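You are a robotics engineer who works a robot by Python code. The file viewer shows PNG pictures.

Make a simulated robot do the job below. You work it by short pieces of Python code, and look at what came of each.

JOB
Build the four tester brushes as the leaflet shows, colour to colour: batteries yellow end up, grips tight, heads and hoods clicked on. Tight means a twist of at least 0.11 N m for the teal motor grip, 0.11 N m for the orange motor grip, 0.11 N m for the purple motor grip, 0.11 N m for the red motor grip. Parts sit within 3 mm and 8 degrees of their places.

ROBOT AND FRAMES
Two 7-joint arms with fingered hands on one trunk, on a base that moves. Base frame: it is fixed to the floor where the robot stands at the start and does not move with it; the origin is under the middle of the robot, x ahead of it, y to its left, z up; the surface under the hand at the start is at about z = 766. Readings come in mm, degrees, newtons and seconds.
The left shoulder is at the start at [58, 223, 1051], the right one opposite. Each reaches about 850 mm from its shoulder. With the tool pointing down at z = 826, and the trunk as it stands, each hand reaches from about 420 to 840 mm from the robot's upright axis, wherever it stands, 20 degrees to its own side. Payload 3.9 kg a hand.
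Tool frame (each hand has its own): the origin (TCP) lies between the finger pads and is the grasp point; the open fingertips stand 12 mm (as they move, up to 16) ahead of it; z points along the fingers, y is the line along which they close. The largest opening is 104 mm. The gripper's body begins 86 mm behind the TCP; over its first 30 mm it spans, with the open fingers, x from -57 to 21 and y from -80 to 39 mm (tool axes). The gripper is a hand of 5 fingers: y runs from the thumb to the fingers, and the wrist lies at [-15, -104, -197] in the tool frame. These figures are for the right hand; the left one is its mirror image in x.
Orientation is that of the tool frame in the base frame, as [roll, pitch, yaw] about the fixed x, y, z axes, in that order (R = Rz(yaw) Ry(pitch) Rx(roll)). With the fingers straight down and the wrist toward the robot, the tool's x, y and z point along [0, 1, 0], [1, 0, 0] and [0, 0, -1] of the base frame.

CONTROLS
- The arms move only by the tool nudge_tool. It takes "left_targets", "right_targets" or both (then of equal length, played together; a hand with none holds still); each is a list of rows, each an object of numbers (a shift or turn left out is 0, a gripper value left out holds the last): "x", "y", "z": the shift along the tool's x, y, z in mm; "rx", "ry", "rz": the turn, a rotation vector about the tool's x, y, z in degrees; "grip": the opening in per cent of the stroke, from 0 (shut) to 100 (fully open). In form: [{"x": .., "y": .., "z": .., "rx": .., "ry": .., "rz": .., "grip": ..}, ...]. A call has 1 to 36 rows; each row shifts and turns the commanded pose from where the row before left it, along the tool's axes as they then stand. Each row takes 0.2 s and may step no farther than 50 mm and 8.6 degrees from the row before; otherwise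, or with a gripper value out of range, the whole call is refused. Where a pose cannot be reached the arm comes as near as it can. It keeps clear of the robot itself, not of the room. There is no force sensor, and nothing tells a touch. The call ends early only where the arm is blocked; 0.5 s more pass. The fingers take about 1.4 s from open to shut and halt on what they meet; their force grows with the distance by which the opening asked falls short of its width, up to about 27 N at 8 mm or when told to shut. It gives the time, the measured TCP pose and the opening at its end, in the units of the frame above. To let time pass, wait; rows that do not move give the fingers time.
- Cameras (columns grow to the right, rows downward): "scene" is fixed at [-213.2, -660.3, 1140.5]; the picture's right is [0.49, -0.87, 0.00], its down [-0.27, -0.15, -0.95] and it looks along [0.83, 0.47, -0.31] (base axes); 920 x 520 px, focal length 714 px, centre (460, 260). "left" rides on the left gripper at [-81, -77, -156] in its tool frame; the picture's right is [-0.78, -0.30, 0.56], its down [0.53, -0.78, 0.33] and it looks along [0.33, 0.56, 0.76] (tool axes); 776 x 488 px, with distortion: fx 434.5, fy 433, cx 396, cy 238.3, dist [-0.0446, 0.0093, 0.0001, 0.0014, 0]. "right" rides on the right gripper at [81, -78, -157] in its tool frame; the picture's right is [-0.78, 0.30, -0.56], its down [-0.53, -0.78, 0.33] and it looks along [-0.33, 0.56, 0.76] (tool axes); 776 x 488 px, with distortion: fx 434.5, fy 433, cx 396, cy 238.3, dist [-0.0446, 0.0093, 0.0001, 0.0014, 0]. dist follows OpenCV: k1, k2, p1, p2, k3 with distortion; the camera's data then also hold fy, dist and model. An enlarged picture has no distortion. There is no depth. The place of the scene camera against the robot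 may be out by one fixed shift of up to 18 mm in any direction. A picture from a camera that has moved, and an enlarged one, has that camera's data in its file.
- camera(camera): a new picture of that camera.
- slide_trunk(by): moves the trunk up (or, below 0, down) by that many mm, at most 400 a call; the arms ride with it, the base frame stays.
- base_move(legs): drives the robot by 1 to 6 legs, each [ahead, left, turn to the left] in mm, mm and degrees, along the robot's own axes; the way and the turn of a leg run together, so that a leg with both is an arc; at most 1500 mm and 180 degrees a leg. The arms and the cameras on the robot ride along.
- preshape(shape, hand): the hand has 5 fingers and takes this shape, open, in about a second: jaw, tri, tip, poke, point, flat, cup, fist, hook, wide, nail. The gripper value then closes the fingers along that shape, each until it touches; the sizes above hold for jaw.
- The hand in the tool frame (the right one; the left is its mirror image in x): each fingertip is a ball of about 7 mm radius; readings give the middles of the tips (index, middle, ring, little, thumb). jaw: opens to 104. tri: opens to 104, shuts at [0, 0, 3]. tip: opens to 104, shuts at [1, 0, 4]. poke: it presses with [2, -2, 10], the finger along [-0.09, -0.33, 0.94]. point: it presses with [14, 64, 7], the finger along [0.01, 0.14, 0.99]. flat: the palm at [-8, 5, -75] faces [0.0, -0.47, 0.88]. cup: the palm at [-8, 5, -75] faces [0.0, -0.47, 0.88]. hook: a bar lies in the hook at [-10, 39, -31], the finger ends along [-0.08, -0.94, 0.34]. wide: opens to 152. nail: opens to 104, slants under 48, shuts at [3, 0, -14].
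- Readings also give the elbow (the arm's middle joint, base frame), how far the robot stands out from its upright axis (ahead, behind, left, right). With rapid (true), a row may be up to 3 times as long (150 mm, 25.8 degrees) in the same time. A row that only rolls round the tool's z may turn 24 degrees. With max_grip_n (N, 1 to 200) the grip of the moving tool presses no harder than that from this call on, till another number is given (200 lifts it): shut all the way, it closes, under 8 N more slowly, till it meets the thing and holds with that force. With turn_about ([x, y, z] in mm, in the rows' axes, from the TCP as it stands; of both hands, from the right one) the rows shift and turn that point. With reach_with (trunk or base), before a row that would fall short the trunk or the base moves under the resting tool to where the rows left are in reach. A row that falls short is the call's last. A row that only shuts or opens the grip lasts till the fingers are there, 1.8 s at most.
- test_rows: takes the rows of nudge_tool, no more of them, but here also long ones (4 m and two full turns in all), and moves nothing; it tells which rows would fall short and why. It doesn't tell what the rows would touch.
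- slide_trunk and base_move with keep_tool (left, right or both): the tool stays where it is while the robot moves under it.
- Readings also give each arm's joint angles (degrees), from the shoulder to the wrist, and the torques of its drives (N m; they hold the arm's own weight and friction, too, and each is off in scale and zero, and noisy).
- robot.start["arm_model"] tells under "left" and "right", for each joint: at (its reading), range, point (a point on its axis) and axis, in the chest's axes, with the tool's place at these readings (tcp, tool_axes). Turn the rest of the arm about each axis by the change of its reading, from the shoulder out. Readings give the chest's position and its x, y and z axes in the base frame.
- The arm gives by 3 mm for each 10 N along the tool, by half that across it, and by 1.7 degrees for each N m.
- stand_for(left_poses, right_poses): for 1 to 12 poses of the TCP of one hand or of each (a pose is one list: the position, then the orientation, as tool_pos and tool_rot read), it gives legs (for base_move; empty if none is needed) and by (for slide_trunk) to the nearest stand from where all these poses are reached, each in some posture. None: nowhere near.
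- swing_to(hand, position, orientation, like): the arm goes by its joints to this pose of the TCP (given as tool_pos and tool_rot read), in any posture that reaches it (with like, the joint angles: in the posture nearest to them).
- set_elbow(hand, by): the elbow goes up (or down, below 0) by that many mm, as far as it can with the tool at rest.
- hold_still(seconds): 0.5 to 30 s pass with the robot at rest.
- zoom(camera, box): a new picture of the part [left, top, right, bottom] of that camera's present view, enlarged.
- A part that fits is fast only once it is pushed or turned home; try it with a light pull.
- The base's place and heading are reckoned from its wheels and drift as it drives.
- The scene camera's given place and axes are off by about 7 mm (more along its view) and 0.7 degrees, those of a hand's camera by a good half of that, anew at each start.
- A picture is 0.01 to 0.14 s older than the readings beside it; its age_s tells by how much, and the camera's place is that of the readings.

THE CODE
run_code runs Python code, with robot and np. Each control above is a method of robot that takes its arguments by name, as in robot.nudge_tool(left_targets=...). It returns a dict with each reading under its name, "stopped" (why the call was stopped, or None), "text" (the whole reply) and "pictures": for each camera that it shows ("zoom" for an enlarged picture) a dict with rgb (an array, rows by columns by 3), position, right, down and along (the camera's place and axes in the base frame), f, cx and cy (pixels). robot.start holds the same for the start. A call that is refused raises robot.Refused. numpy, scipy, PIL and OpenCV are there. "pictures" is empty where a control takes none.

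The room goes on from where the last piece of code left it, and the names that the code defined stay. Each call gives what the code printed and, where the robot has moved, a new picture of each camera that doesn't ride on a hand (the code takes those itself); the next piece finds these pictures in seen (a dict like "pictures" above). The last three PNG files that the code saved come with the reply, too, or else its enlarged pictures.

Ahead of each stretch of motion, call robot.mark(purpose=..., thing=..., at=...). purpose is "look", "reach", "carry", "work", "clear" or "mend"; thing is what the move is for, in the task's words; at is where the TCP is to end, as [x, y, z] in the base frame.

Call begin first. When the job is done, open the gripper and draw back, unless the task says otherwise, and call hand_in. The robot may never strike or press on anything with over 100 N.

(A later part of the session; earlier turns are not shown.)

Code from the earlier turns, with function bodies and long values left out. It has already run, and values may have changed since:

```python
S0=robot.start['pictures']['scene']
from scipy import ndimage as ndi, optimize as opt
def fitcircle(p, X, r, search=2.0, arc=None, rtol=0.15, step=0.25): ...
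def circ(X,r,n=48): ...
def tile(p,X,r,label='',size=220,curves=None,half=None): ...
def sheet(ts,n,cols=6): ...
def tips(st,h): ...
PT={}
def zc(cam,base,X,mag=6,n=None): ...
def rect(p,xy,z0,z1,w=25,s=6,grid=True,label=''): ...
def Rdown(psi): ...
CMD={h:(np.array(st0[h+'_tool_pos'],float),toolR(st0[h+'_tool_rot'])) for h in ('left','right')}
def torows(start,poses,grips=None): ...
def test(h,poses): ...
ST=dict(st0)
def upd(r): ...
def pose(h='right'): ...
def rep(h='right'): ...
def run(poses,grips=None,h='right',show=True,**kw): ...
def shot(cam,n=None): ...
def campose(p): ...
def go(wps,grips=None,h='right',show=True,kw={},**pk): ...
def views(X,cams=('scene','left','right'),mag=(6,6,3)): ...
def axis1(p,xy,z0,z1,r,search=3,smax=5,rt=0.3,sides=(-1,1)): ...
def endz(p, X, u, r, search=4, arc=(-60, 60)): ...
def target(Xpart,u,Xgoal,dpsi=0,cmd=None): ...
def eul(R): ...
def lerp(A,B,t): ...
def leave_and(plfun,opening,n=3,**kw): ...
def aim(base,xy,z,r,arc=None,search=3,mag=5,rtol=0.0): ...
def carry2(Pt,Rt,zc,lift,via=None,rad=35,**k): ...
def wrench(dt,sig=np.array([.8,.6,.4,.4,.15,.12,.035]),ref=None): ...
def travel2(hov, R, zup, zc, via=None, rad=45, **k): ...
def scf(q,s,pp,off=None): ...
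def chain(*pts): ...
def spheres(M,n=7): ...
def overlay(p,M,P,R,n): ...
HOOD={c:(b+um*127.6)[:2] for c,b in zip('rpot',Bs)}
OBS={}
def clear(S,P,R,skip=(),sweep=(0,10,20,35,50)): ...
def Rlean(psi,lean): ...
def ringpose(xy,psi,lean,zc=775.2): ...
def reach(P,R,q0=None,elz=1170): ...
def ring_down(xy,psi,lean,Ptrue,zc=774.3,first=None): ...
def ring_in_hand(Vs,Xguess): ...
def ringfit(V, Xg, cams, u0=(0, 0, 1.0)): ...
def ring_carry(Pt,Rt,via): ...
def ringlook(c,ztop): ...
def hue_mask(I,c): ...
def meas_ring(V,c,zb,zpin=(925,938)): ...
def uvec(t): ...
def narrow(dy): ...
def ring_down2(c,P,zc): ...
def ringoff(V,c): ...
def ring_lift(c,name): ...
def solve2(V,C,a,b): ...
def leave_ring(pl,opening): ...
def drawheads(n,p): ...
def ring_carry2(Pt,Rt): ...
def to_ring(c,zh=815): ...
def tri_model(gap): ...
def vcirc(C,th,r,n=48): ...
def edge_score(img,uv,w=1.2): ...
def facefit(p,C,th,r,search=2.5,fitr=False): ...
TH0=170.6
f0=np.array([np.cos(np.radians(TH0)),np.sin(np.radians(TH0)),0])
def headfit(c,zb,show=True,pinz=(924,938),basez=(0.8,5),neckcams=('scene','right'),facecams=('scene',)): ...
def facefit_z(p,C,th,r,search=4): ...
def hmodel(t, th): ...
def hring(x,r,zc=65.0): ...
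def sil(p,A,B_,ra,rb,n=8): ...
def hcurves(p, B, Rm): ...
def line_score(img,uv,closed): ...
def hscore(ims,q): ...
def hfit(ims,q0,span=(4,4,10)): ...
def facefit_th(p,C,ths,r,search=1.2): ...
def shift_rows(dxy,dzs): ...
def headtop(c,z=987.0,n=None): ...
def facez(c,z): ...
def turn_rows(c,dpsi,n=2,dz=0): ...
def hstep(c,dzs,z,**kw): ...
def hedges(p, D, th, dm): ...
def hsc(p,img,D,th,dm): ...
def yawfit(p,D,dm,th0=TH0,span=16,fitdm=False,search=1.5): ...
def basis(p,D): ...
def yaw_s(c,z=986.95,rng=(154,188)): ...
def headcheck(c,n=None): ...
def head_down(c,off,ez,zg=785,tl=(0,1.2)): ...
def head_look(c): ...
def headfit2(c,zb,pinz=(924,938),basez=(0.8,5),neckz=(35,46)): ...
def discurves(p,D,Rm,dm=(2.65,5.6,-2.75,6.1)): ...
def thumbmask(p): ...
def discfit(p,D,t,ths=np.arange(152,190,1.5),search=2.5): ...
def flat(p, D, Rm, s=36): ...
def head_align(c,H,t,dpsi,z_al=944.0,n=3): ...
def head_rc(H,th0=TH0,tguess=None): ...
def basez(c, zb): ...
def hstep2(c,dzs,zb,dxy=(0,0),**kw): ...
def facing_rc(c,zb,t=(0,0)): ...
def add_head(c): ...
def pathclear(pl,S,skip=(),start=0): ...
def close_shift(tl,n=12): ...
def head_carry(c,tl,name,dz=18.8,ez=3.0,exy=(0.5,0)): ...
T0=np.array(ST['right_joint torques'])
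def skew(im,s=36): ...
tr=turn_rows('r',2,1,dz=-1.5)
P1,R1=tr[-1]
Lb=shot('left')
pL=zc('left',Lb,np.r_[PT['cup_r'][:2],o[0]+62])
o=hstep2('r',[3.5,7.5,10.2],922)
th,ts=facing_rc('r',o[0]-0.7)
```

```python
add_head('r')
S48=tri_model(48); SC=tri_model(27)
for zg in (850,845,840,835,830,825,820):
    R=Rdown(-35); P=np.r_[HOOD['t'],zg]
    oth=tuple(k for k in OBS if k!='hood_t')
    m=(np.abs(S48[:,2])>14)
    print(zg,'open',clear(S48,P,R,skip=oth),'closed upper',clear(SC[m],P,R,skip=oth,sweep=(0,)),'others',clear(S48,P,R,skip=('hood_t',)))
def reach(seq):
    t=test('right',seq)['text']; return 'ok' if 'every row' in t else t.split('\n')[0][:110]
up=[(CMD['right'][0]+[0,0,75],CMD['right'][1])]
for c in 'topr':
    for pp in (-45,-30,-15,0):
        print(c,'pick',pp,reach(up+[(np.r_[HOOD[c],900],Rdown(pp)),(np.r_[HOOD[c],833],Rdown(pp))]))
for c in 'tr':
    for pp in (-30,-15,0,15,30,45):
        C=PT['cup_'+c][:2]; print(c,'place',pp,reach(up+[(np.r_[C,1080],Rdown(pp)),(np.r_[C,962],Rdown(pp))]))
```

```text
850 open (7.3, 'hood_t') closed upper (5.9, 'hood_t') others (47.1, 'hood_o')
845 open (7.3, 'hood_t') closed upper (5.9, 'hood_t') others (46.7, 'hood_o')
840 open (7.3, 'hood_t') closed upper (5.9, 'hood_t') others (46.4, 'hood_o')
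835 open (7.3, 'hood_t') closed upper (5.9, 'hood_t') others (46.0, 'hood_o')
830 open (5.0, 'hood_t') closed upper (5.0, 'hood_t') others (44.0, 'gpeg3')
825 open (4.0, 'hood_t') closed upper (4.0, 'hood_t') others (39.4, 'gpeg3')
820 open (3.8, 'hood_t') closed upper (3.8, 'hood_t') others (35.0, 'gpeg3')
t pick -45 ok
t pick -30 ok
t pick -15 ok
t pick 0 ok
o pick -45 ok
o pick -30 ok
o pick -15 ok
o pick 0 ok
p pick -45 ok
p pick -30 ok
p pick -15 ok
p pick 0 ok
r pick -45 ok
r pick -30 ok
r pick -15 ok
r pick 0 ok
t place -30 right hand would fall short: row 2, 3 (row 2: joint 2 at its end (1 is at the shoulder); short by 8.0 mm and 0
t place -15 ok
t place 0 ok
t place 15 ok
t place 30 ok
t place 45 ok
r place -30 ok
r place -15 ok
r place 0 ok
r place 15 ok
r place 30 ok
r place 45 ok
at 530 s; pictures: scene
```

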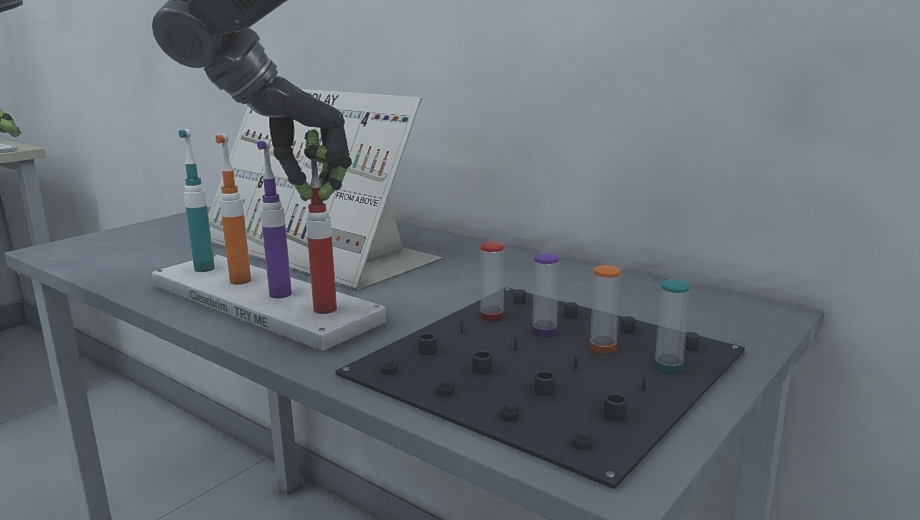

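```python
R=Rdown(-20); hov=np.r_[HOOD['t']+[0,1.0],884]
pl=travel2(hov,R,1012,945,via=None)
c_=pathclear(pl,S48,start=0); print(len(pl),c_,pathclear(pl,S48,start=3))
assert c_[0]>4
robot.mark(purpose='reach',thing='teal hood',at=[float(HOOD['t'][0]),float(HOOD['t'][1]),836])
r=leave_and(pl,48,n=3)
ts=headcheck('r','b.png')
Rb=shot('right','c.png')
off,t_,Pc=aim(Rb,HOOD['t'],861,15,search=4,mag=3,rtol=0.04)
sheet([t_],'a.png')
```

```text
15 (10.0, 'brush_r', [458.0, -91.0, 1000.0]) (15.1, 'hood_t', [534.0, -502.0, 884.0])
t 535.5 right [ 531.4 -504.5  886.1] [179.9, 0.3, 69.6] err [-2.2 -2.2  2.1] [-0.32, 0.01, -0.4] open 49.5 stop None
scene ellipse 167.0 lateral 168.9 z 986.46 neck 0.1
left ellipse 170.3 lateral 171.8 z 985.06 neck 0.48
r facing 170.3 len 9.68
circle [ 533.8 -503.8  861. ] 15.45 4.1 tcp [ 531.8 -503.6  887.3] offset [1.96, -0.22]
at 536 s; pictures: scene, b.png, c.png, a.png
```

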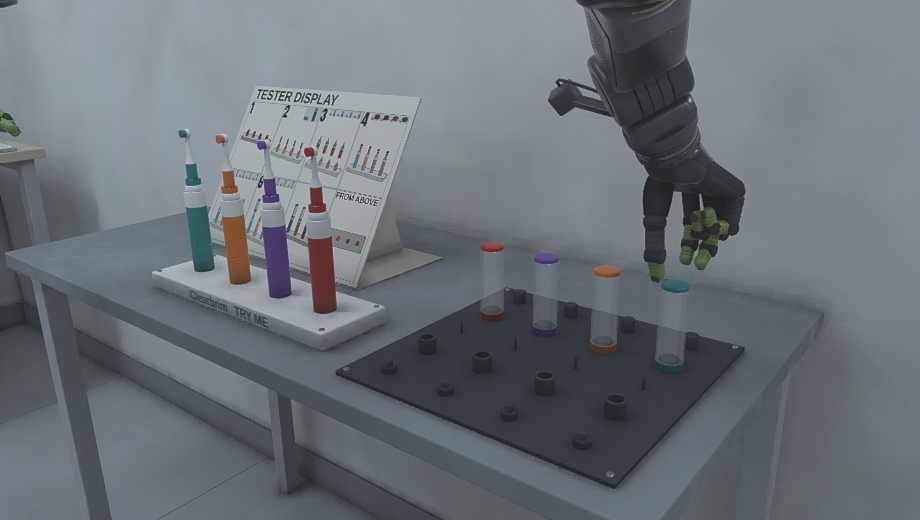

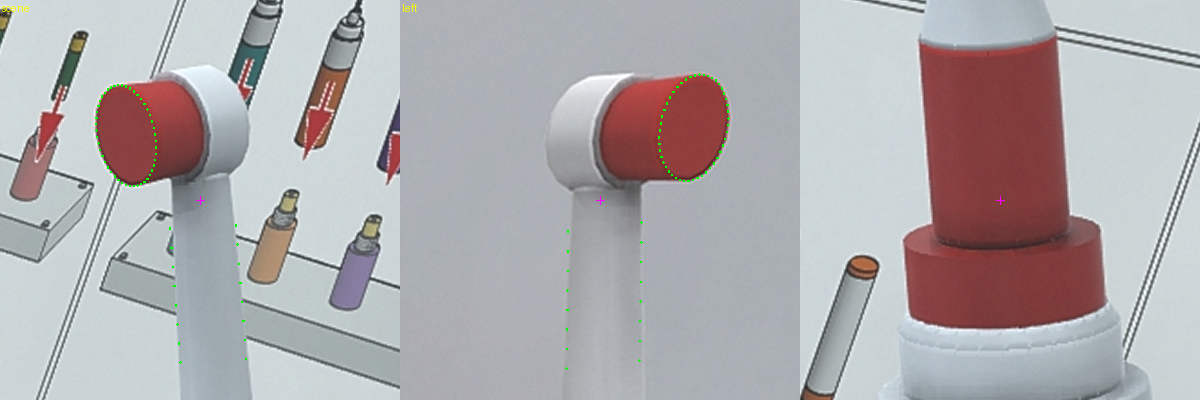

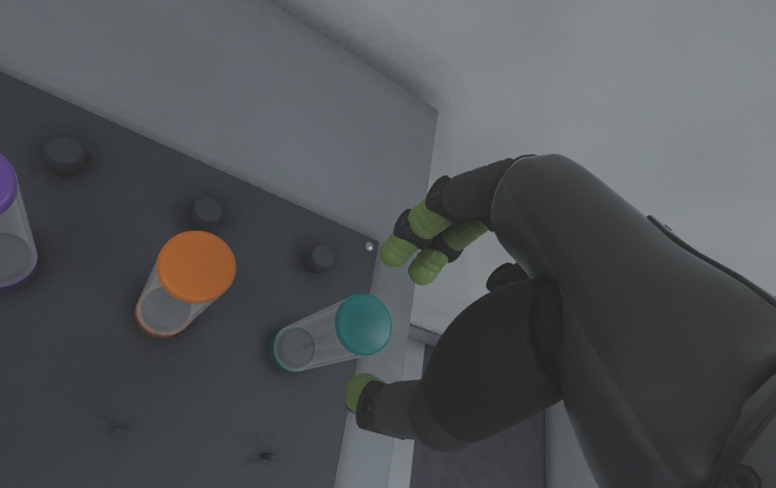

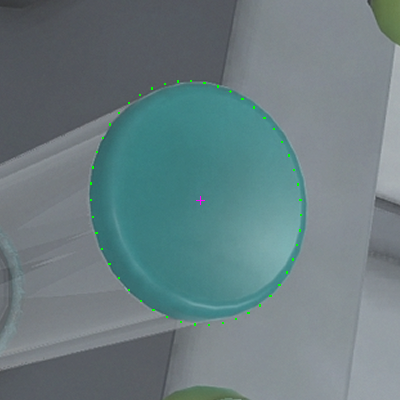

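```python
ims=[]
for c in 'tor':
    p=zc('scene',S0,np.r_[HOOD[c],815],mag=3.5); ims.append(rect(p,HOOD[c],755,875,w=22,s=7,label=c))
    fb=axis1(p,HOOD[c],767.5,772.5,15,search=2,smax=0,rt=.6); ft=axis1(p,HOOD[c],790,850,14.8,search=2,smax=2,rt=.5); print(c,'band',fb['q'],'tube',ft['q'],'endz',endz(p,np.r_[HOOD[c],766]+fb['e']*fb['q'][0],np.array([0,0,1.]),fb['q'][2]))
sheet(ims,'b.png')
def hood_down(off,ez,zg=836,tl=(-0.3,0.5)):
    P0,R0=CMD['right']; g=np.r_[P0[:2]+off-R0[:2,:2]@np.array(tl),zg-ez]
    return go([(np.r_[g[:2],g[2]+(P0[2]-g[2])*0.75],None,8),(g,None)],vmax=90,acc=250)
def hood_look(c):
    Rb=shot('right'); zp=zc('right',Rb,np.r_[HOOD[c],850],mag=2); Cc,rf,s=fitcircle(zp,np.r_[HOOD[c],861],15.3,search=4,arc=(-150,60),rtol=0); Pc,Rc=campose(zp)
    tl=Rc[:2,:2].T@(Cc-Pc)[:2]; print('cap in tool',tl.round(2),'tcp z',Pc[2].round(1),ST['right_fingertips'])
    p=zc('scene',S0,np.r_[HOOD[c],820],mag=3.5)
    sheet([tile(zp,Cc-[0,0,10],28,size=560,curves=[circ(Cc,15.3)]),tile(p,np.r_[HOOD[c],820],38,size=560,curves=[])],'a.png'); return tl,Pc
r=hood_down(off,2.7)
tl,Pc=hood_look('t')
```

```text
t band [ 0.5  0.  15. ] tube [ 0.4 -0.  14.9] endz 766.6
o band [ 0.5  0.  15. ] tube [ 0.5 -0.  15. ] endz 766.4
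r band [ 0.5  0.  15. ] tube [ 0.6 -0.  14.9] endz 765.8
t 536.9 right [ 533.3 -503.7  836.2] [179.9, 0.3, 69.6] err [-1.9 -1.6  2.9] [-0.32, 0.01, -0.4] open 49.5 stop None
cap in tool [-1.4 -0.8] tcp z 837.0 [[9.1, 31.8, 4.0], [-9.2, 31.7, 3.9], [-25.1, -7.5, -56.2], [-36.2, -9.0, -61.8], [0.5, -33.9, 3.2]]
at 537 s; pictures: scene, b.png, a.png
```

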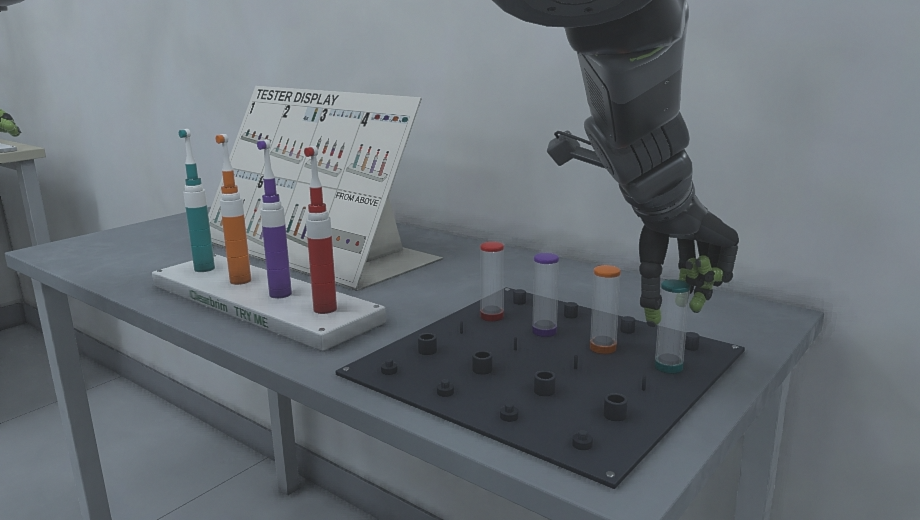

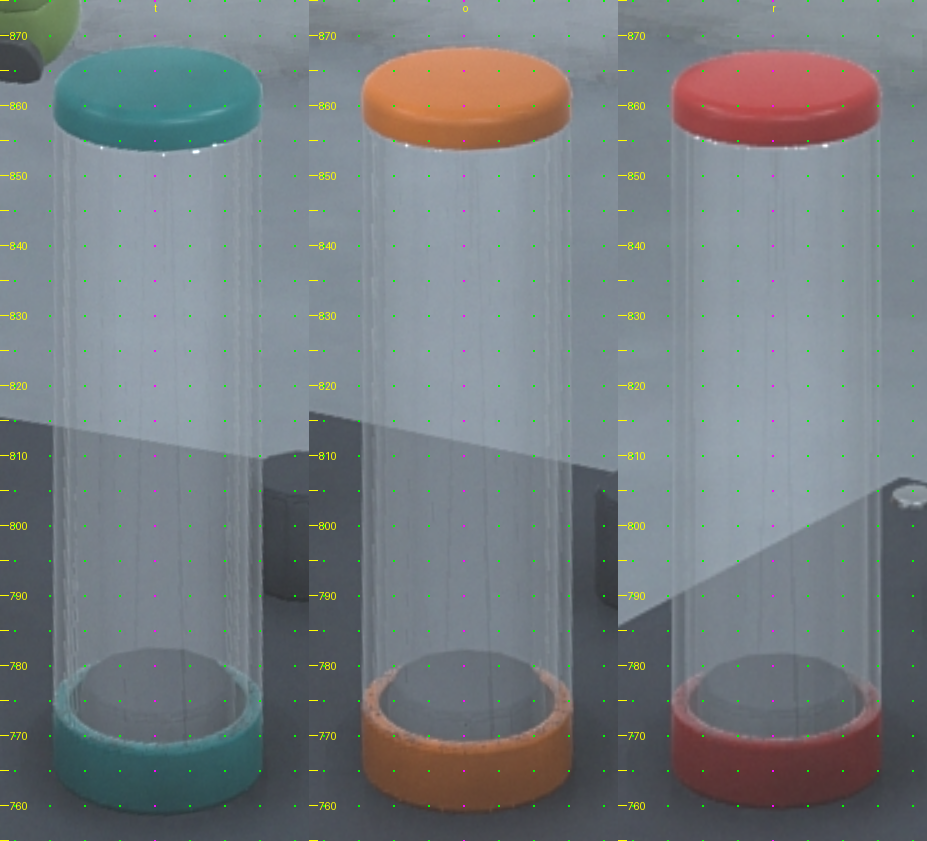

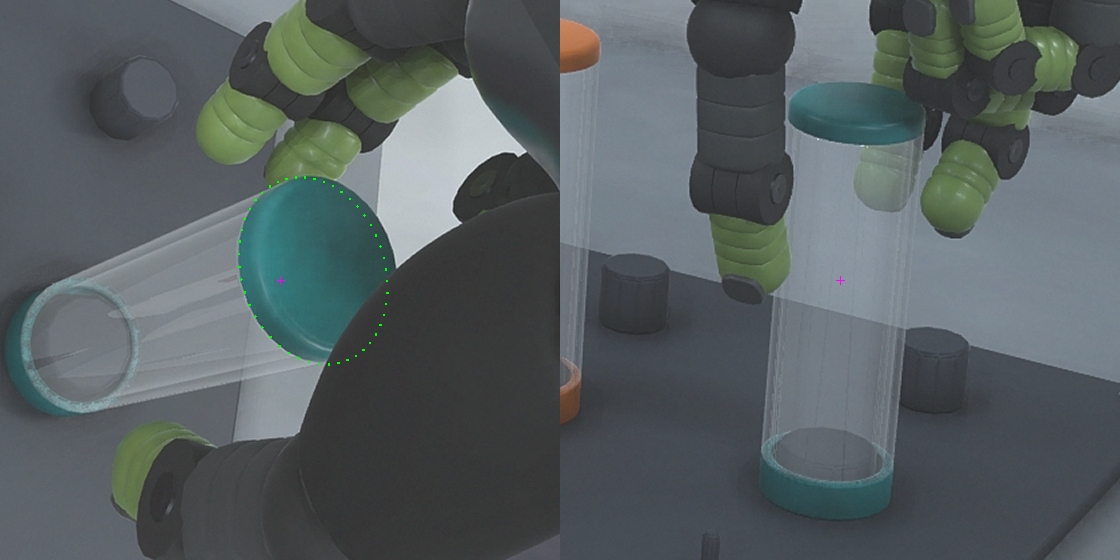

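```python
def hood_look(c,show=True):
    Rb=shot('right'); zp=zc('right',Rb,np.r_[HOOD[c],858],mag=3); C1,rf,s=fitcircle(zp,np.r_[HOOD[c],859],15.0,search=4,arc=(-80,80),rtol=0); Pc,Rc=campose(zp)
    zq=zc('right',Rb,np.r_[HOOD[c],770],mag=5); C2,rf2,s2=fitcircle(zq,np.r_[HOOD[c],765.9],15.0,search=4,arc=(-80,80),rtol=0)
    t1=Rc[:2,:2].T@(C1-Pc)[:2]; t2=Rc[:2,:2].T@(C2-Pc)[:2]; print('cap in tool',t1.round(2),'foot in tool',t2.round(2),'tcp z',Pc[2].round(1),ST['right_fingertips'])
    p=zc('scene',S0,np.r_[HOOD[c],820],mag=3.5); T=tips(ST,'right')
    sheet([tile(zp,C1,15,size=500,curves=[circ(C1,15)]),tile(zq,C2,15,size=500,curves=[circ(C2,15)]),tile(p,np.r_[HOOD[c],820],38,size=500,curves=[])],'a.png'); return t1,t2,Pc
t1,t2,Pc=hood_look('t')
```

```text
cap in tool [-2.1 -0.1] foot in tool [-2.3 -0.1] tcp z 837.0 [[9.1, 31.8, 4.0], [-9.2, 31.7, 3.9], [-25.1, -7.5, -56.2], [-36.2, -9.0, -61.8], [0.5, -33.9, 3.2]]
at 537 s; pictures: a.png
```

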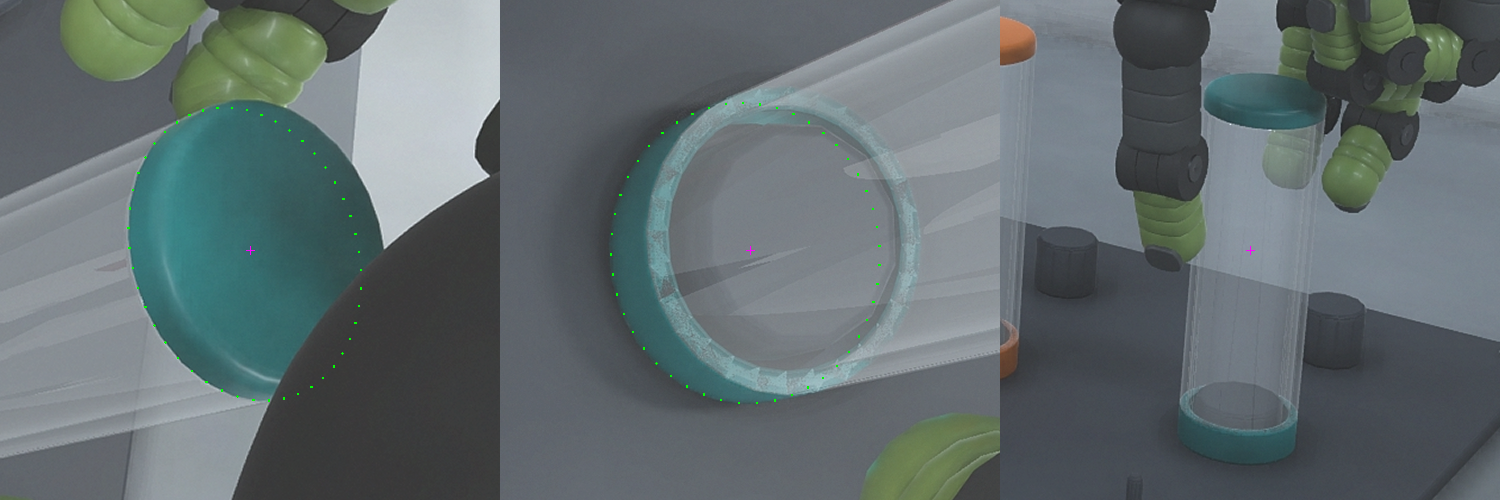

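```python
def close_shift(tl,n=12,g0=None):
    P0,R0=CMD['right']; s=np.r_[R0[:2,:2]@np.array(tl,float),0]
    rows=torows(CMD['right'],[(P0+s,R0)],[g0])+[{'grip':0}]
    r=upd(robot.nudge_tool(right_targets=rows,max_grip_n=n)); CMD['right']=(P0+s,R0); rep(); return r
r=close_shift((-1.8,0),14,43)
t1,t2,Pc=hood_look('t')
```

```text
t 538.6 right [ 533.  -504.   836.4] [179.9, 0.3, 69.6] err [-1.6 -0.3  3.1] [-0.32, 0.01, -0.4] open 22.6 stop None
cap in tool [-0.1 -3.1] foot in tool [-3.3  0.3] tcp z 835.3 [[9.4, 16.5, 3.6], [-9.0, 16.9, 3.7], [-25.1, -7.5, -56.2], [-36.4, -8.1, -63.6], [0.1, -22.2, 2.6]]
at 539 s; pictures: scene, a.png
```

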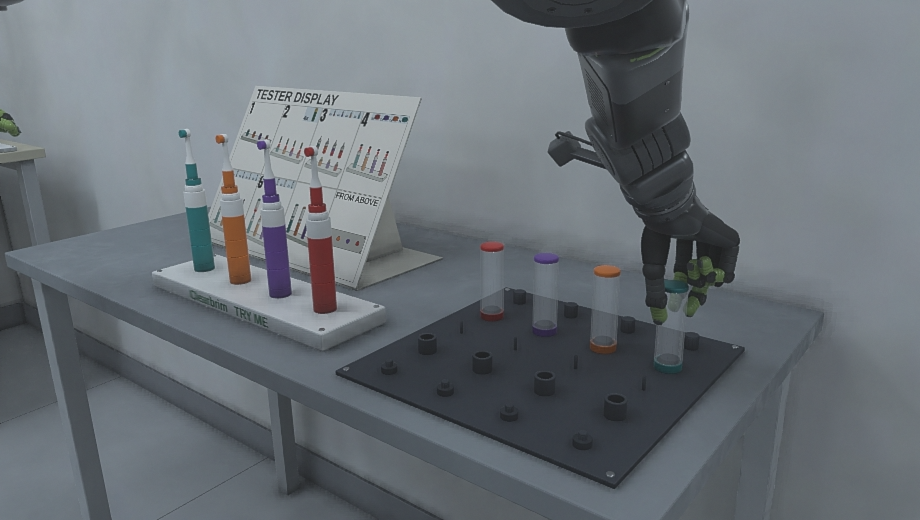

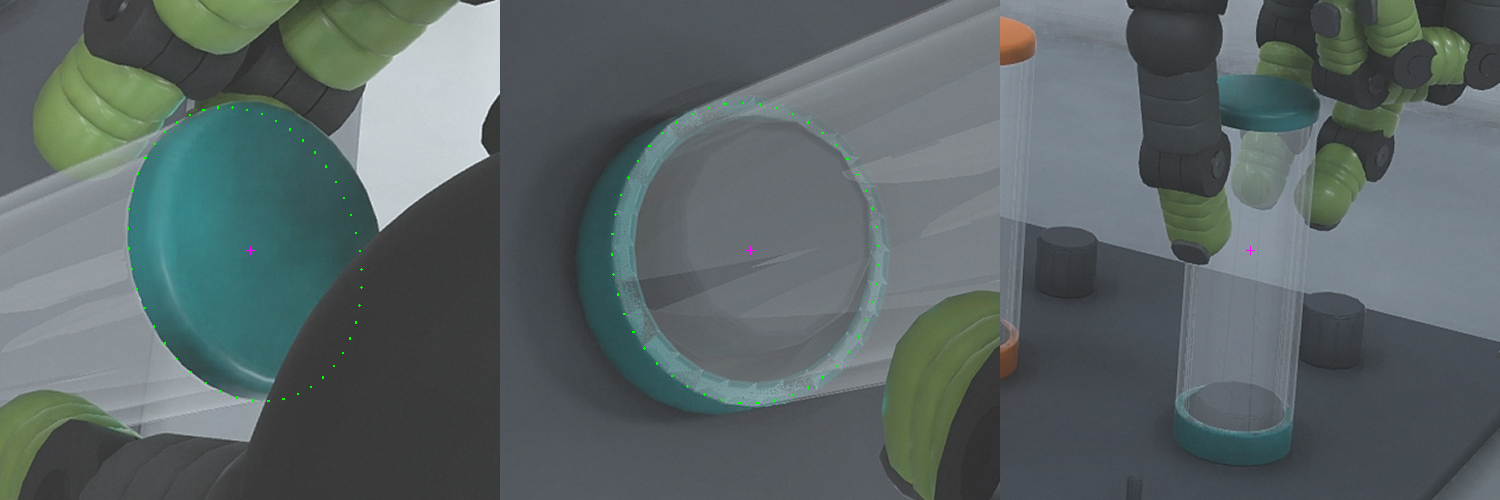

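```python
ab=np.linspace(0,2*np.pi,12,endpoint=False)
SH=np.r_[SC,np.concatenate([np.c_[14*np.cos(ab),14*np.sin(ab)-2.5,0*ab+z_,0*ab+1] for z_ in (69.5,50,30)]),[[0,-2.5,69.5,1]]]
def hood_carry(c,psi,name,tl=(-0.5,-2.5),ez=2.0,exy=(0.5,0),dz=70.3,zc_=1086):
    OBS.pop('hood_'+c,None); C=PT['cup_'+c][:2]; R=Rdown(psi)
    Pt=np.r_[C+2.3*f0[:2]-R[:2,:2]@np.array(tl)-exy,1000+dz-ez]
    pl=carry2(Pt,R,zc_,22,rad=110); c_=pathclear(pl,SH,start=1); print(len(pl),c_); assert c_[0]>3.5
    robot.mark(purpose='carry',thing=name,at=[float(C[0]),float(C[1]),975])
    return run(pl)
r=hood_carry('t',10,'teal hood')
print(ST['right_joint angles'],ST['right_fingertips'])
X=np.r_[PT['cup_t'][:2],1035]
V=views(X,mag=(3.5,2.5,2))
sheet([tile(p,X,45,size=560,curves=[]) for p in V.values()],'a.png')
```

```text
24 (3.8, 'brush_t', [502.0, 181.0, 1068.0])
t 544.6 right [ 504.7  180.9 1069.2] [179.9, -0.1, 99.9] err [ 2.2 -0.3  0.9] [0.12, -0.08, -0.1] open 22.1 stop None
[106.1, -9.5, -93.9, 70.6, 70.0, -76.7, 74.3] [[7.9, 16.2, 3.6], [-8.6, 15.5, 5.1], [-25.0, -4.9, -65.4], [-37.1, -5.4, -70.3], [-0.2, -20.4, 3.3]]
at 545 s; pictures: scene, a.png
```

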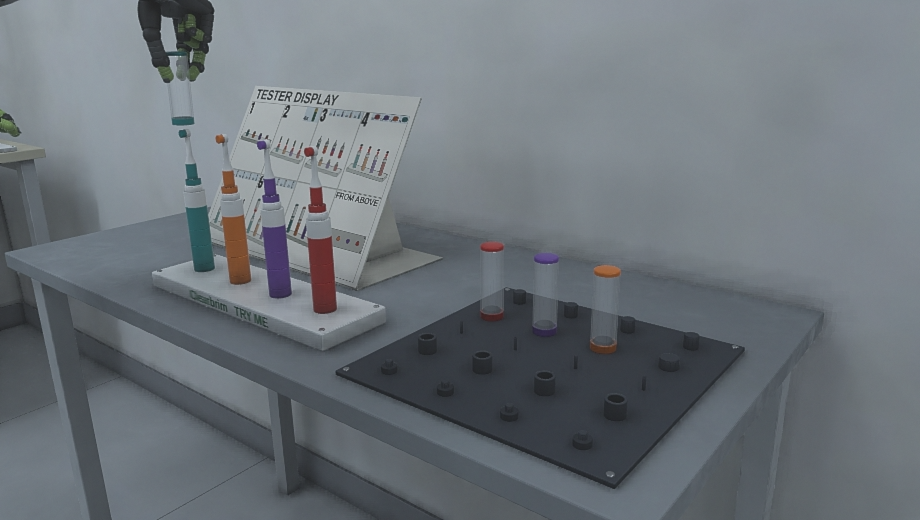

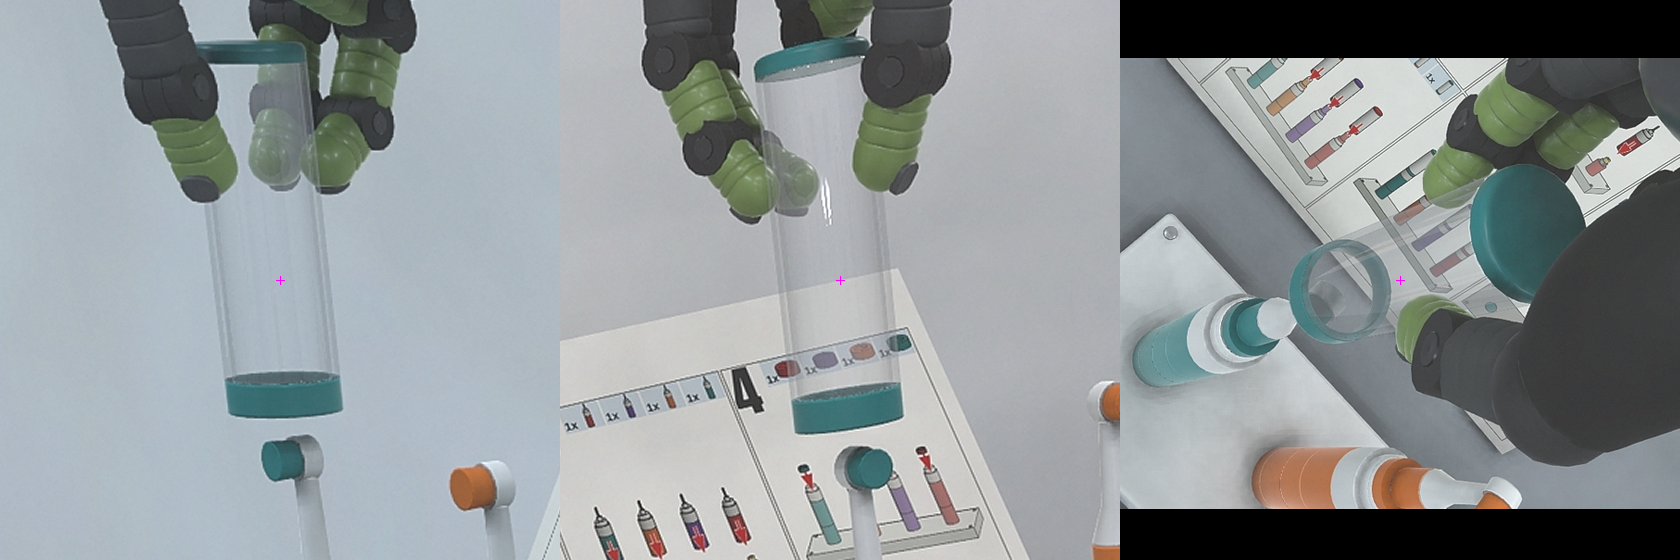

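```python
def hoodfit(c,zb,ref='neck',n='a.png'):
    C=PT['cup_'+c][:2]; Lb=shot('left'); a={}; tl={}; ts=[]; V={}; zz={}
    for k,base in (('scene',S0),('left',Lb)):
        p=zc(k,base,np.r_[C,zb-8]); V[k]=p
        if ref=='neck': pr_=p; fr=axis1(p,C,962,977,3.55,search=3,smax=0,rt=.3)
        else: pr_=zc(k,base,np.r_[C,880]); fr=axis1(pr_,C,860,878,14.85,search=3,smax=0,rt=.2)
        fb=axis1(p,C,zb+2,zb+6,15.0,search=7,smax=0,rt=.1)
        ze=endz(p,np.r_[C,zb]+fb['e']*fb['q'][0],np.array([0,0,1.]),15,search=3.5,arc=(-70,70))
        pt=zc(k,base,np.r_[C,zb+33],mag=5 if k=='scene' else 4); ft=axis1(pt,C+fb['e'][:2]*fb['q'][0],zb+12,zb+56,14.95,search=3.5,smax=6,rt=.1)
        a[k]=fb['q'][0]-fr['q'][0]; tl[k]=ft['q'][1]; zz[k]=ze
        print(k,'ref',fr['q'].round(2).tolist(),'band',fb['q'].round(2).tolist(),'zb',round(ze,2),'tube',ft['q'].round(2).tolist(),'tilt from band',round(np.degrees(ft['q'][0]/30),2))
        ts+=[tile(p,np.r_[C,zb-6],20,size=420,curves=fb['edges']+(fr['edges'] if ref=='neck' else [])),tile(pt,np.r_[C,zb+33],23,size=420,curves=ft['edges'])]
    d=solve2(V,np.r_[C,zb],a['scene'],a['left']); t=solve2(V,np.r_[C,zb],tl['scene'],tl['left'])
    d=d-np.radians(t)*4
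    print('mouth offset',d.round(2).tolist(),'tilt',t.round(2).tolist(),'zb',round(zz['scene'],1))
    sheet(ts,n); return dict(d=d,t=t,zb=zz['scene'])
H=hoodfit('t',999.5)
```

```text
scene ref [0.07, 0.0, 3.3] band [-2.78, 0.0, 14.85] zb 999.5 tube [0.65, 1.15, 15.0] tilt from band 1.24
left ref [-1.2, 0.0, 3.3] band [-2.05, 0.0, 14.95] zb 996.2 tube [0.42, 0.9, 15.05] tilt from band 0.81
mouth offset [-1.54, 2.72] tilt [0.25, -1.48] zb 999.5
at 545 s; pictures: a.png
```

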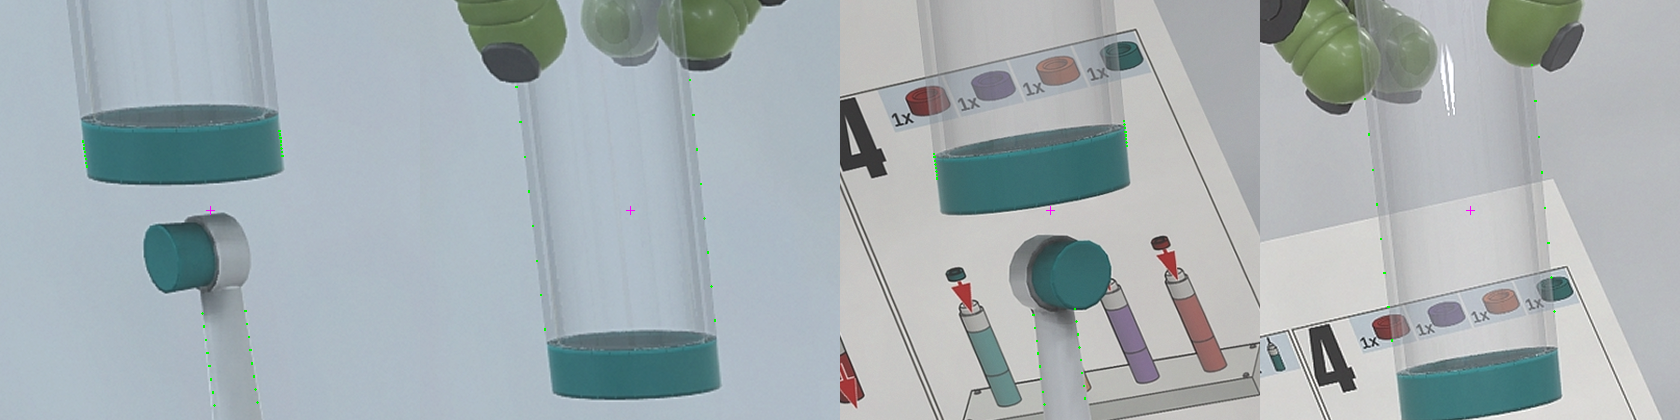

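```python
def hood_lower(c,H,z_end=925.0):
    C=PT['cup_'+c][:2]; u=uvec(H['t']); X=np.r_[C+H['d'],H['zb']]
    A=CMD['right']; z_al=max(996.5,H['zb']-2.5); B_=target(X,u,np.r_[C+2.2*f0[:2],z_al])
    pl=[lerp(A,B_,t_) for t_ in (0.35,0.8,1.0)]
    L=z_al-z_end; s=np.array([2,6,13,24,38,51,61,68,71.5])/71.5
    for t_ in s:
        w=np.clip((t_-0.3)/0.55,0,1); pl.append((B_[0]+np.r_[-1.9*f0[:2]*w,-L*t_],B_[1]))
    tx=test('right',pl+[(pl[-1][0]-[0,0,32],B_[1])])['text']
    if 'every row' not in tx: print(tx); raise Exception('reach')
    return run(pl)
r=hood_lower('t',H)
H=hoodfit('t',926.5,ref='body')
```

```text
t 547.3 right [504.4 178.2 995.7] [-180.0, 1.6, 99.7] err [ 1.  -2.1  1.9] [-0.09, -0.02, -0.3] open 20.7 stop None
scene ref [-0.0, 0.0, 14.75] band [1.65, 0.0, 14.9] zb 924.9 tube [-0.28, -0.6, 15.05] tilt from band -0.53
left ref [-1.05, 0.0, 14.8] band [1.0, 0.0, 15.0] zb 923.0 tube [-0.15, -0.7, 14.9] tilt from band -0.29
mouth offset [-0.13, -2.78] tilt [0.02, 0.95] zb 924.9
at 547 s; pictures: scene, a.png
```

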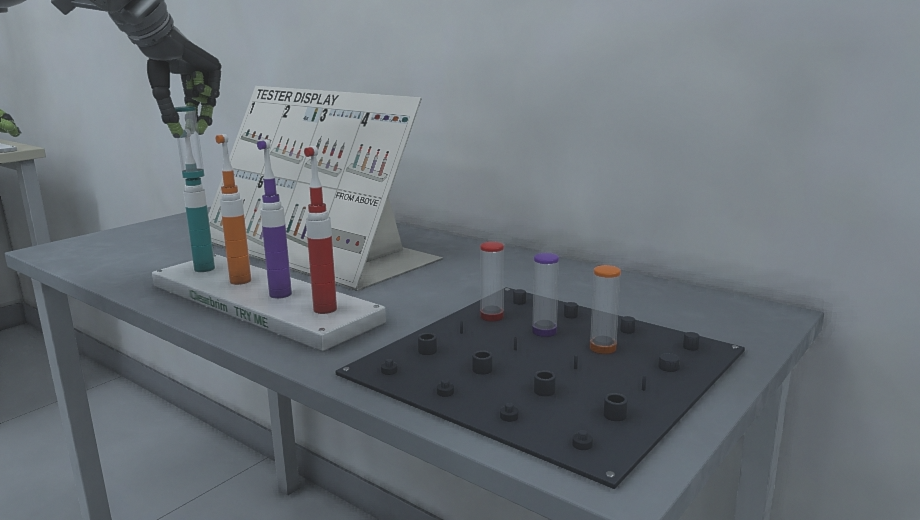

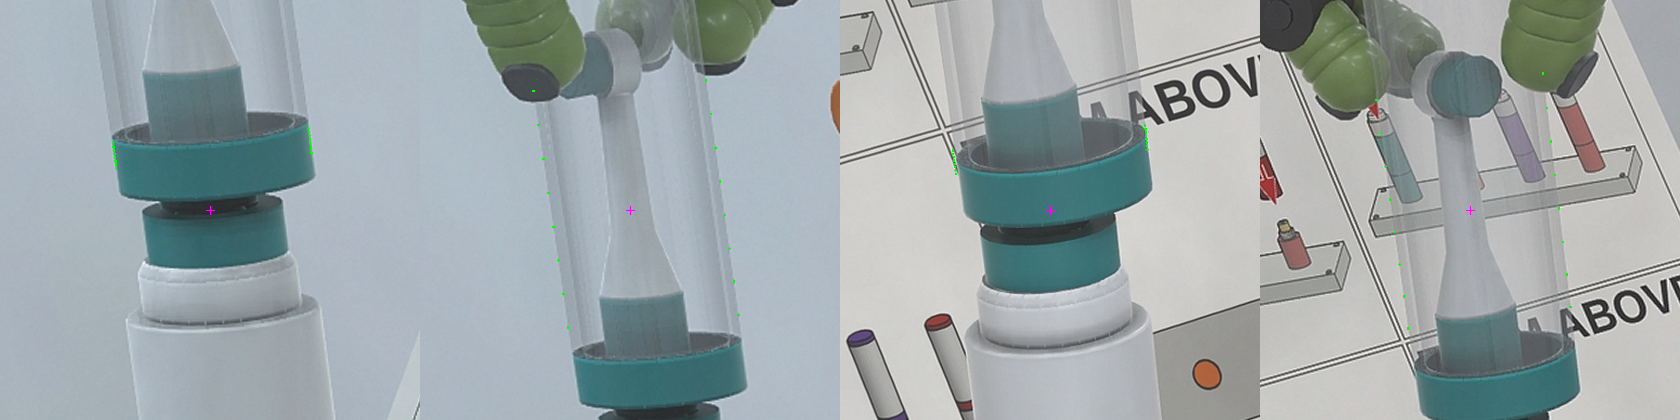

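```python
def hood_fix(c,H,z_to,frac=1.0,ts=(0.45,0.85,1.0)):
    C=PT['cup_'+c][:2]; t=np.array(H['t'])*frac; u=uvec(t); X=np.r_[C+H['d'],H['zb']]
    A=CMD['right']; B_=target(X,u,np.r_[C,z_to]); pl=[]
    for t_,tz in zip(ts,np.linspace(0,1,len(ts)+1)[1:]):
        p_,R_=lerp(A,B_,t_); p_[2]=A[0][2]+(B_[0][2]-A[0][2])*tz; pl.append((p_,R_))
    return pl
r=run(hood_fix('t',H,922.3,0.8))
H=hoodfit('t',922.5,ref='body')
```

```text
t 548.2 right [503.7 182.  993.4] [179.7, 0.8, 99.8] err [ 0.2 -0.2  2.1] [-0.01, -0.17, -0.2] open 20.9 stop None
scene ref [-0.0, 0.0, 14.75] band [-1.02, 0.0, 14.85] zb 923.4 tube [-0.05, -0.2, 15.0] tilt from band -0.1
left ref [-0.92, 0.0, 14.8] band [-0.6, 0.0, 14.9] zb 920.0 tube [-0.13, 0.0, 15.0] tilt from band -0.24
mouth offset [-0.94, 0.45] tilt [-0.15, 0.14] zb 923.4
at 548 s; pictures: scene, a.png
```

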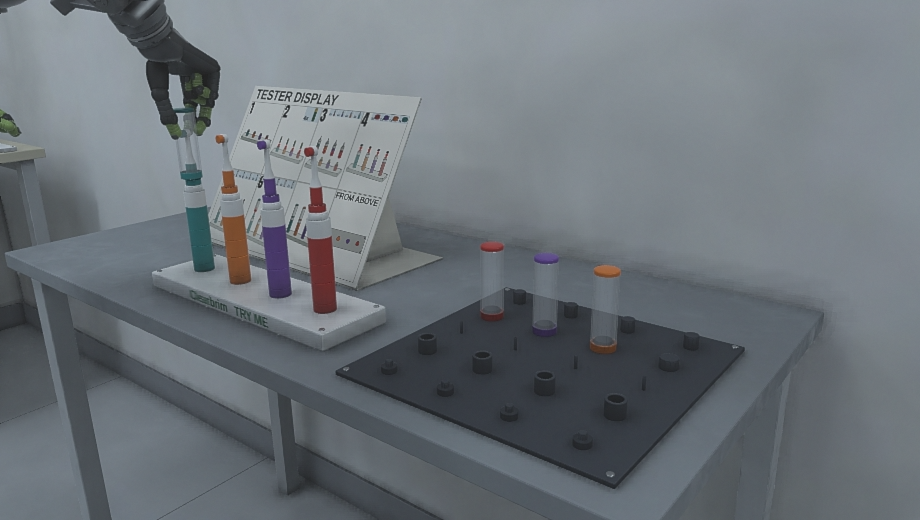

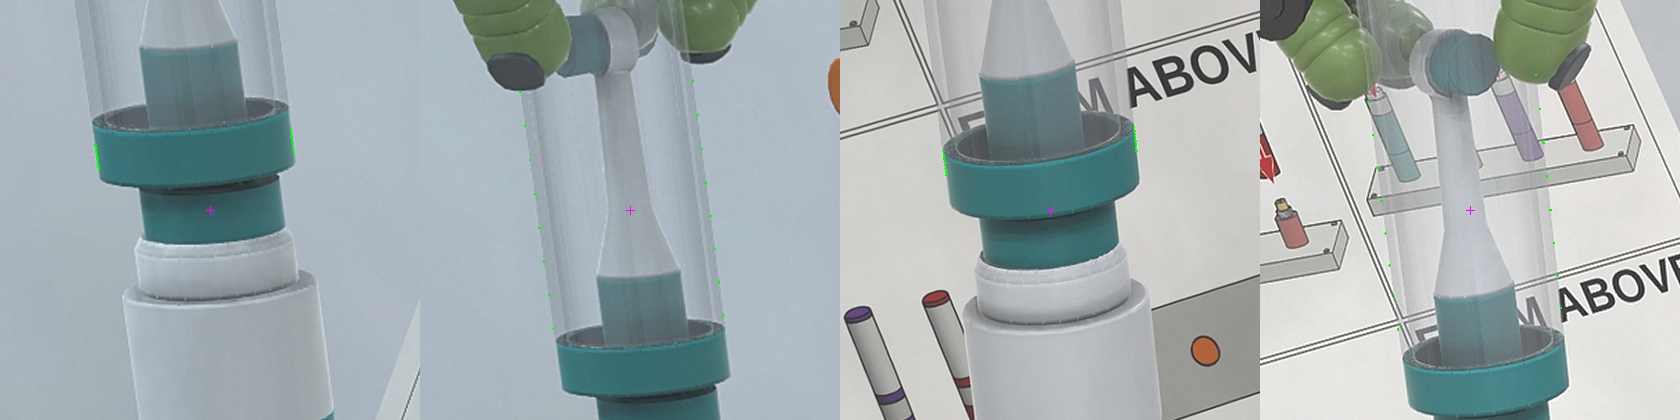

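```python
def hoodz(c,zb):
    C=PT['cup_'+c][:2]; p=zc('scene',S0,np.r_[C,zb]); fr=axis1(p,C,886,899,14.85,search=2,smax=0,rt=.2)
    fb=axis1(p,C,zb+2,zb+6,14.9,search=3,smax=0,rt=.1)
    ze=endz(p,np.r_[C,zb]+fb['e']*fb['q'][0],np.array([0,0,1.]),14.9,search=4,arc=(-70,70))
    return round(ze,2),round(fb['q'][0]-fr['q'][0],2),rect(p,C,892,932,w=19,s=12,label=c)
def dstep(c,dzs,zb,dxy=(0,0),**kw):
    r=run(shift_rows(dxy,dzs),show=False,**kw)
    o=hoodz(c,zb); w=wrench(np.array(ST['right_joint torques'])-T0)[0]
    print('cmd',CMD['right'][0][2].round(1),'err',(pose()[0]-CMD['right'][0]).round(1).tolist(),'zb,lat',o[:2],'w',np.round(w,2).tolist(),ST['right_fingertips'][:2],ST['right_fingertips'][4]); return o
T0=np.array(ST['right_joint torques']); print(CMD['right'][0])
robot.mark(purpose='work',thing='teal hood',at=[503,181,975])
o=dstep('t',[-0.8,-2.5,-5,-8,-11,-13.5],911,dxy=(0.8,-0.2)); sheet([o[2]],'a.png')
```

```text
[503.5 182.2 991.3]
cmd 977.8 err [0.8, -2.3, -0.2] zb,lat (np.float64(909.2), np.float64(0.55)) w [-1.04, 0.39, 1.46, -0.04, -0.06, -0.04] [[9.5, 16.1, 4.5], [-8.6, 15.5, 5.1]] [0.9, -21.9, 2.8]
at 550 s; pictures: scene, a.png
```

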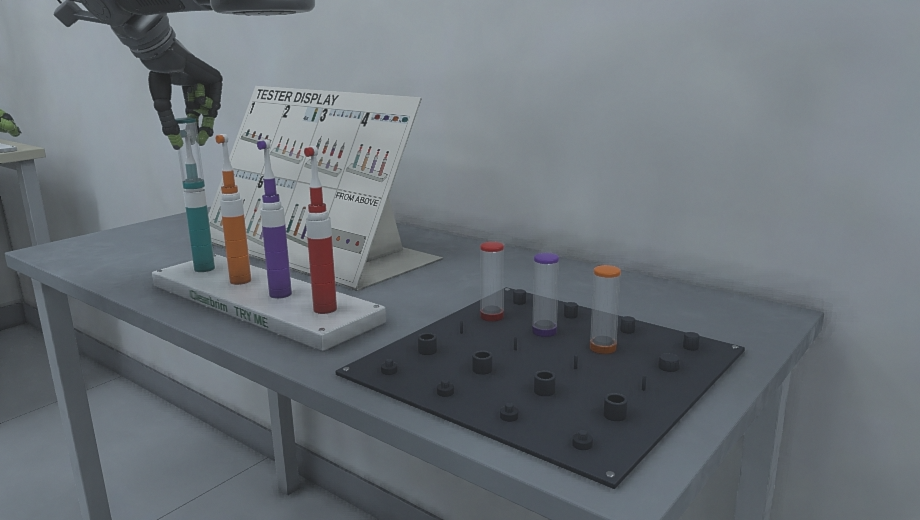

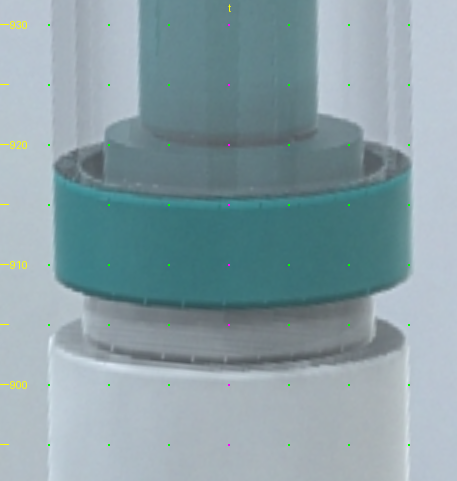

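```python
o1=dstep('t',[-1.5,-3.5,-5.5],906.5)
ims=[o1[2]]
if o1[0]>905.2 or True:
    o2=dstep('t',[-2,-4,-5.5],905.5); ims.append(o2[2])
sheet(ims,'a.png')
```

```text
cmd 972.3 err [0.8, -1.3, 1.9] zb,lat (np.float64(904.1), np.float64(0.18)) w [-0.93, -0.44, -2.03, -0.07, -0.09, -0.01] [[9.5, 16.1, 4.5], [-8.6, 15.5, 5.1]] [-0.2, -19.7, 2.6]
cmd 966.8 err [0.1, -2.2, 5.8] zb,lat (np.float64(904.1), np.float64(0.12)) w [0.42, 1.51, -8.91, -0.07, -0.09, -0.01] [[9.5, 16.1, 4.5], [-9.0, 15.6, 3.1]] [-0.2, -19.7, 2.6]
at 552 s; pictures: scene, a.png
```

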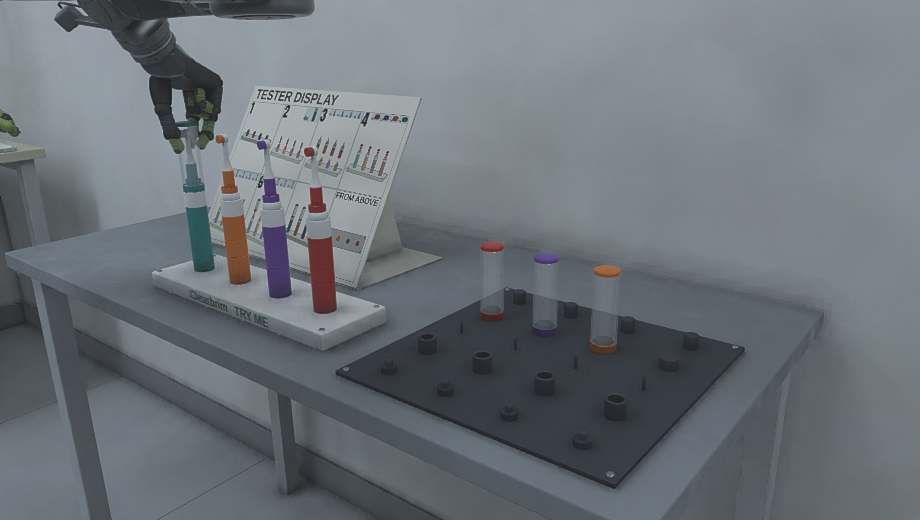

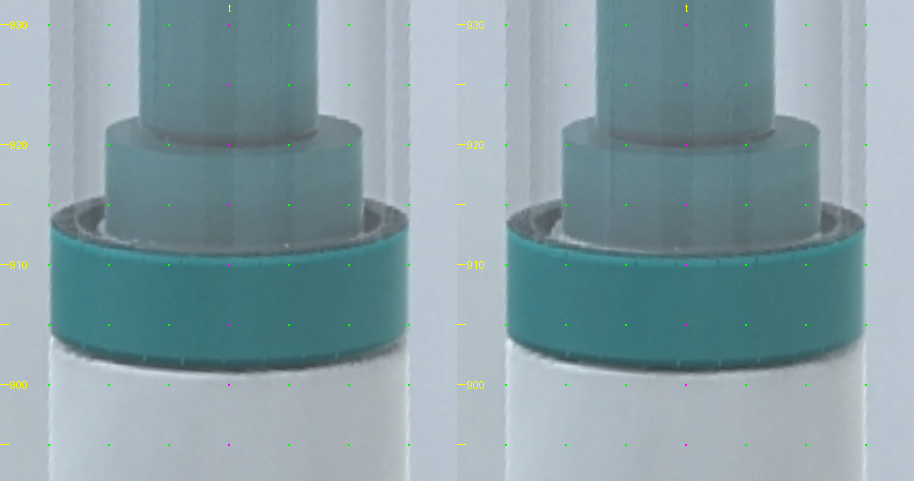

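```python
o1=dstep('t',[3,6.5,8.6],904.5); sheet([o1[2]],'a.png')
```

```text
cmd 975.4 err [1.3, -1.8, -1.9] zb,lat (np.float64(904.1), np.float64(0.12)) w [0.25, 0.39, 4.98, -0.02, -0.03, 0.06] [[9.5, 16.1, 4.5], [-8.9, 16.0, 3.8]] [-0.2, -19.7, 2.6]
at 553 s; pictures: scene, a.png
```

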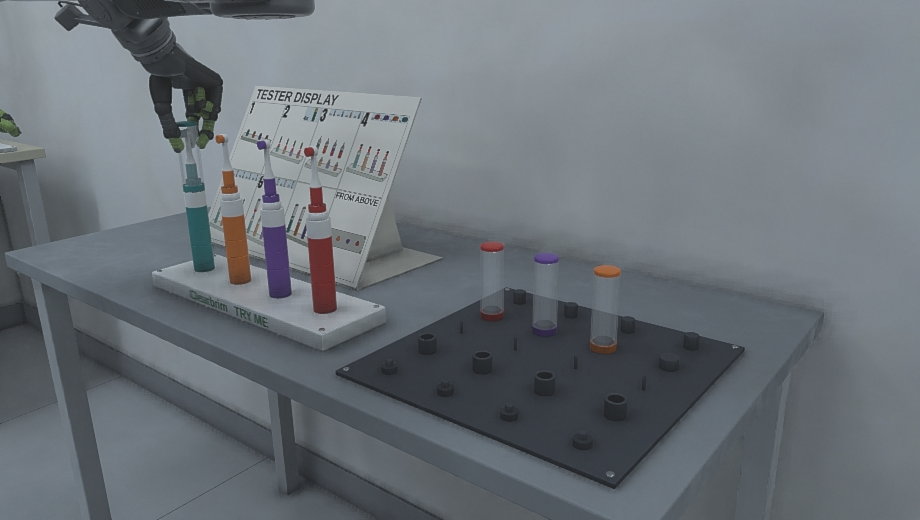

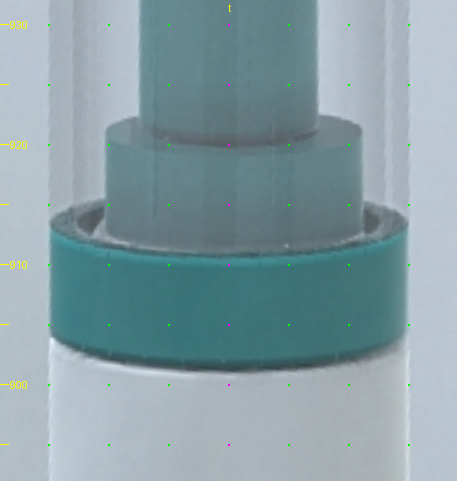

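```python
o1=dstep('t',[0.8],904.5); sheet([o1[2]],'a.png')
```

```text
cmd 976.2 err [0.5, -2.1, 0.9] zb,lat (np.float64(904.2), np.float64(-0.18)) w [-0.89, 0.69, 0.31, -0.02, -0.1, -0.03] [[8.7, 16.0, 3.2], [-8.9, 16.0, 3.8]] [-0.2, -20.7, 3.4]
at 554 s; pictures: scene, a.png
```

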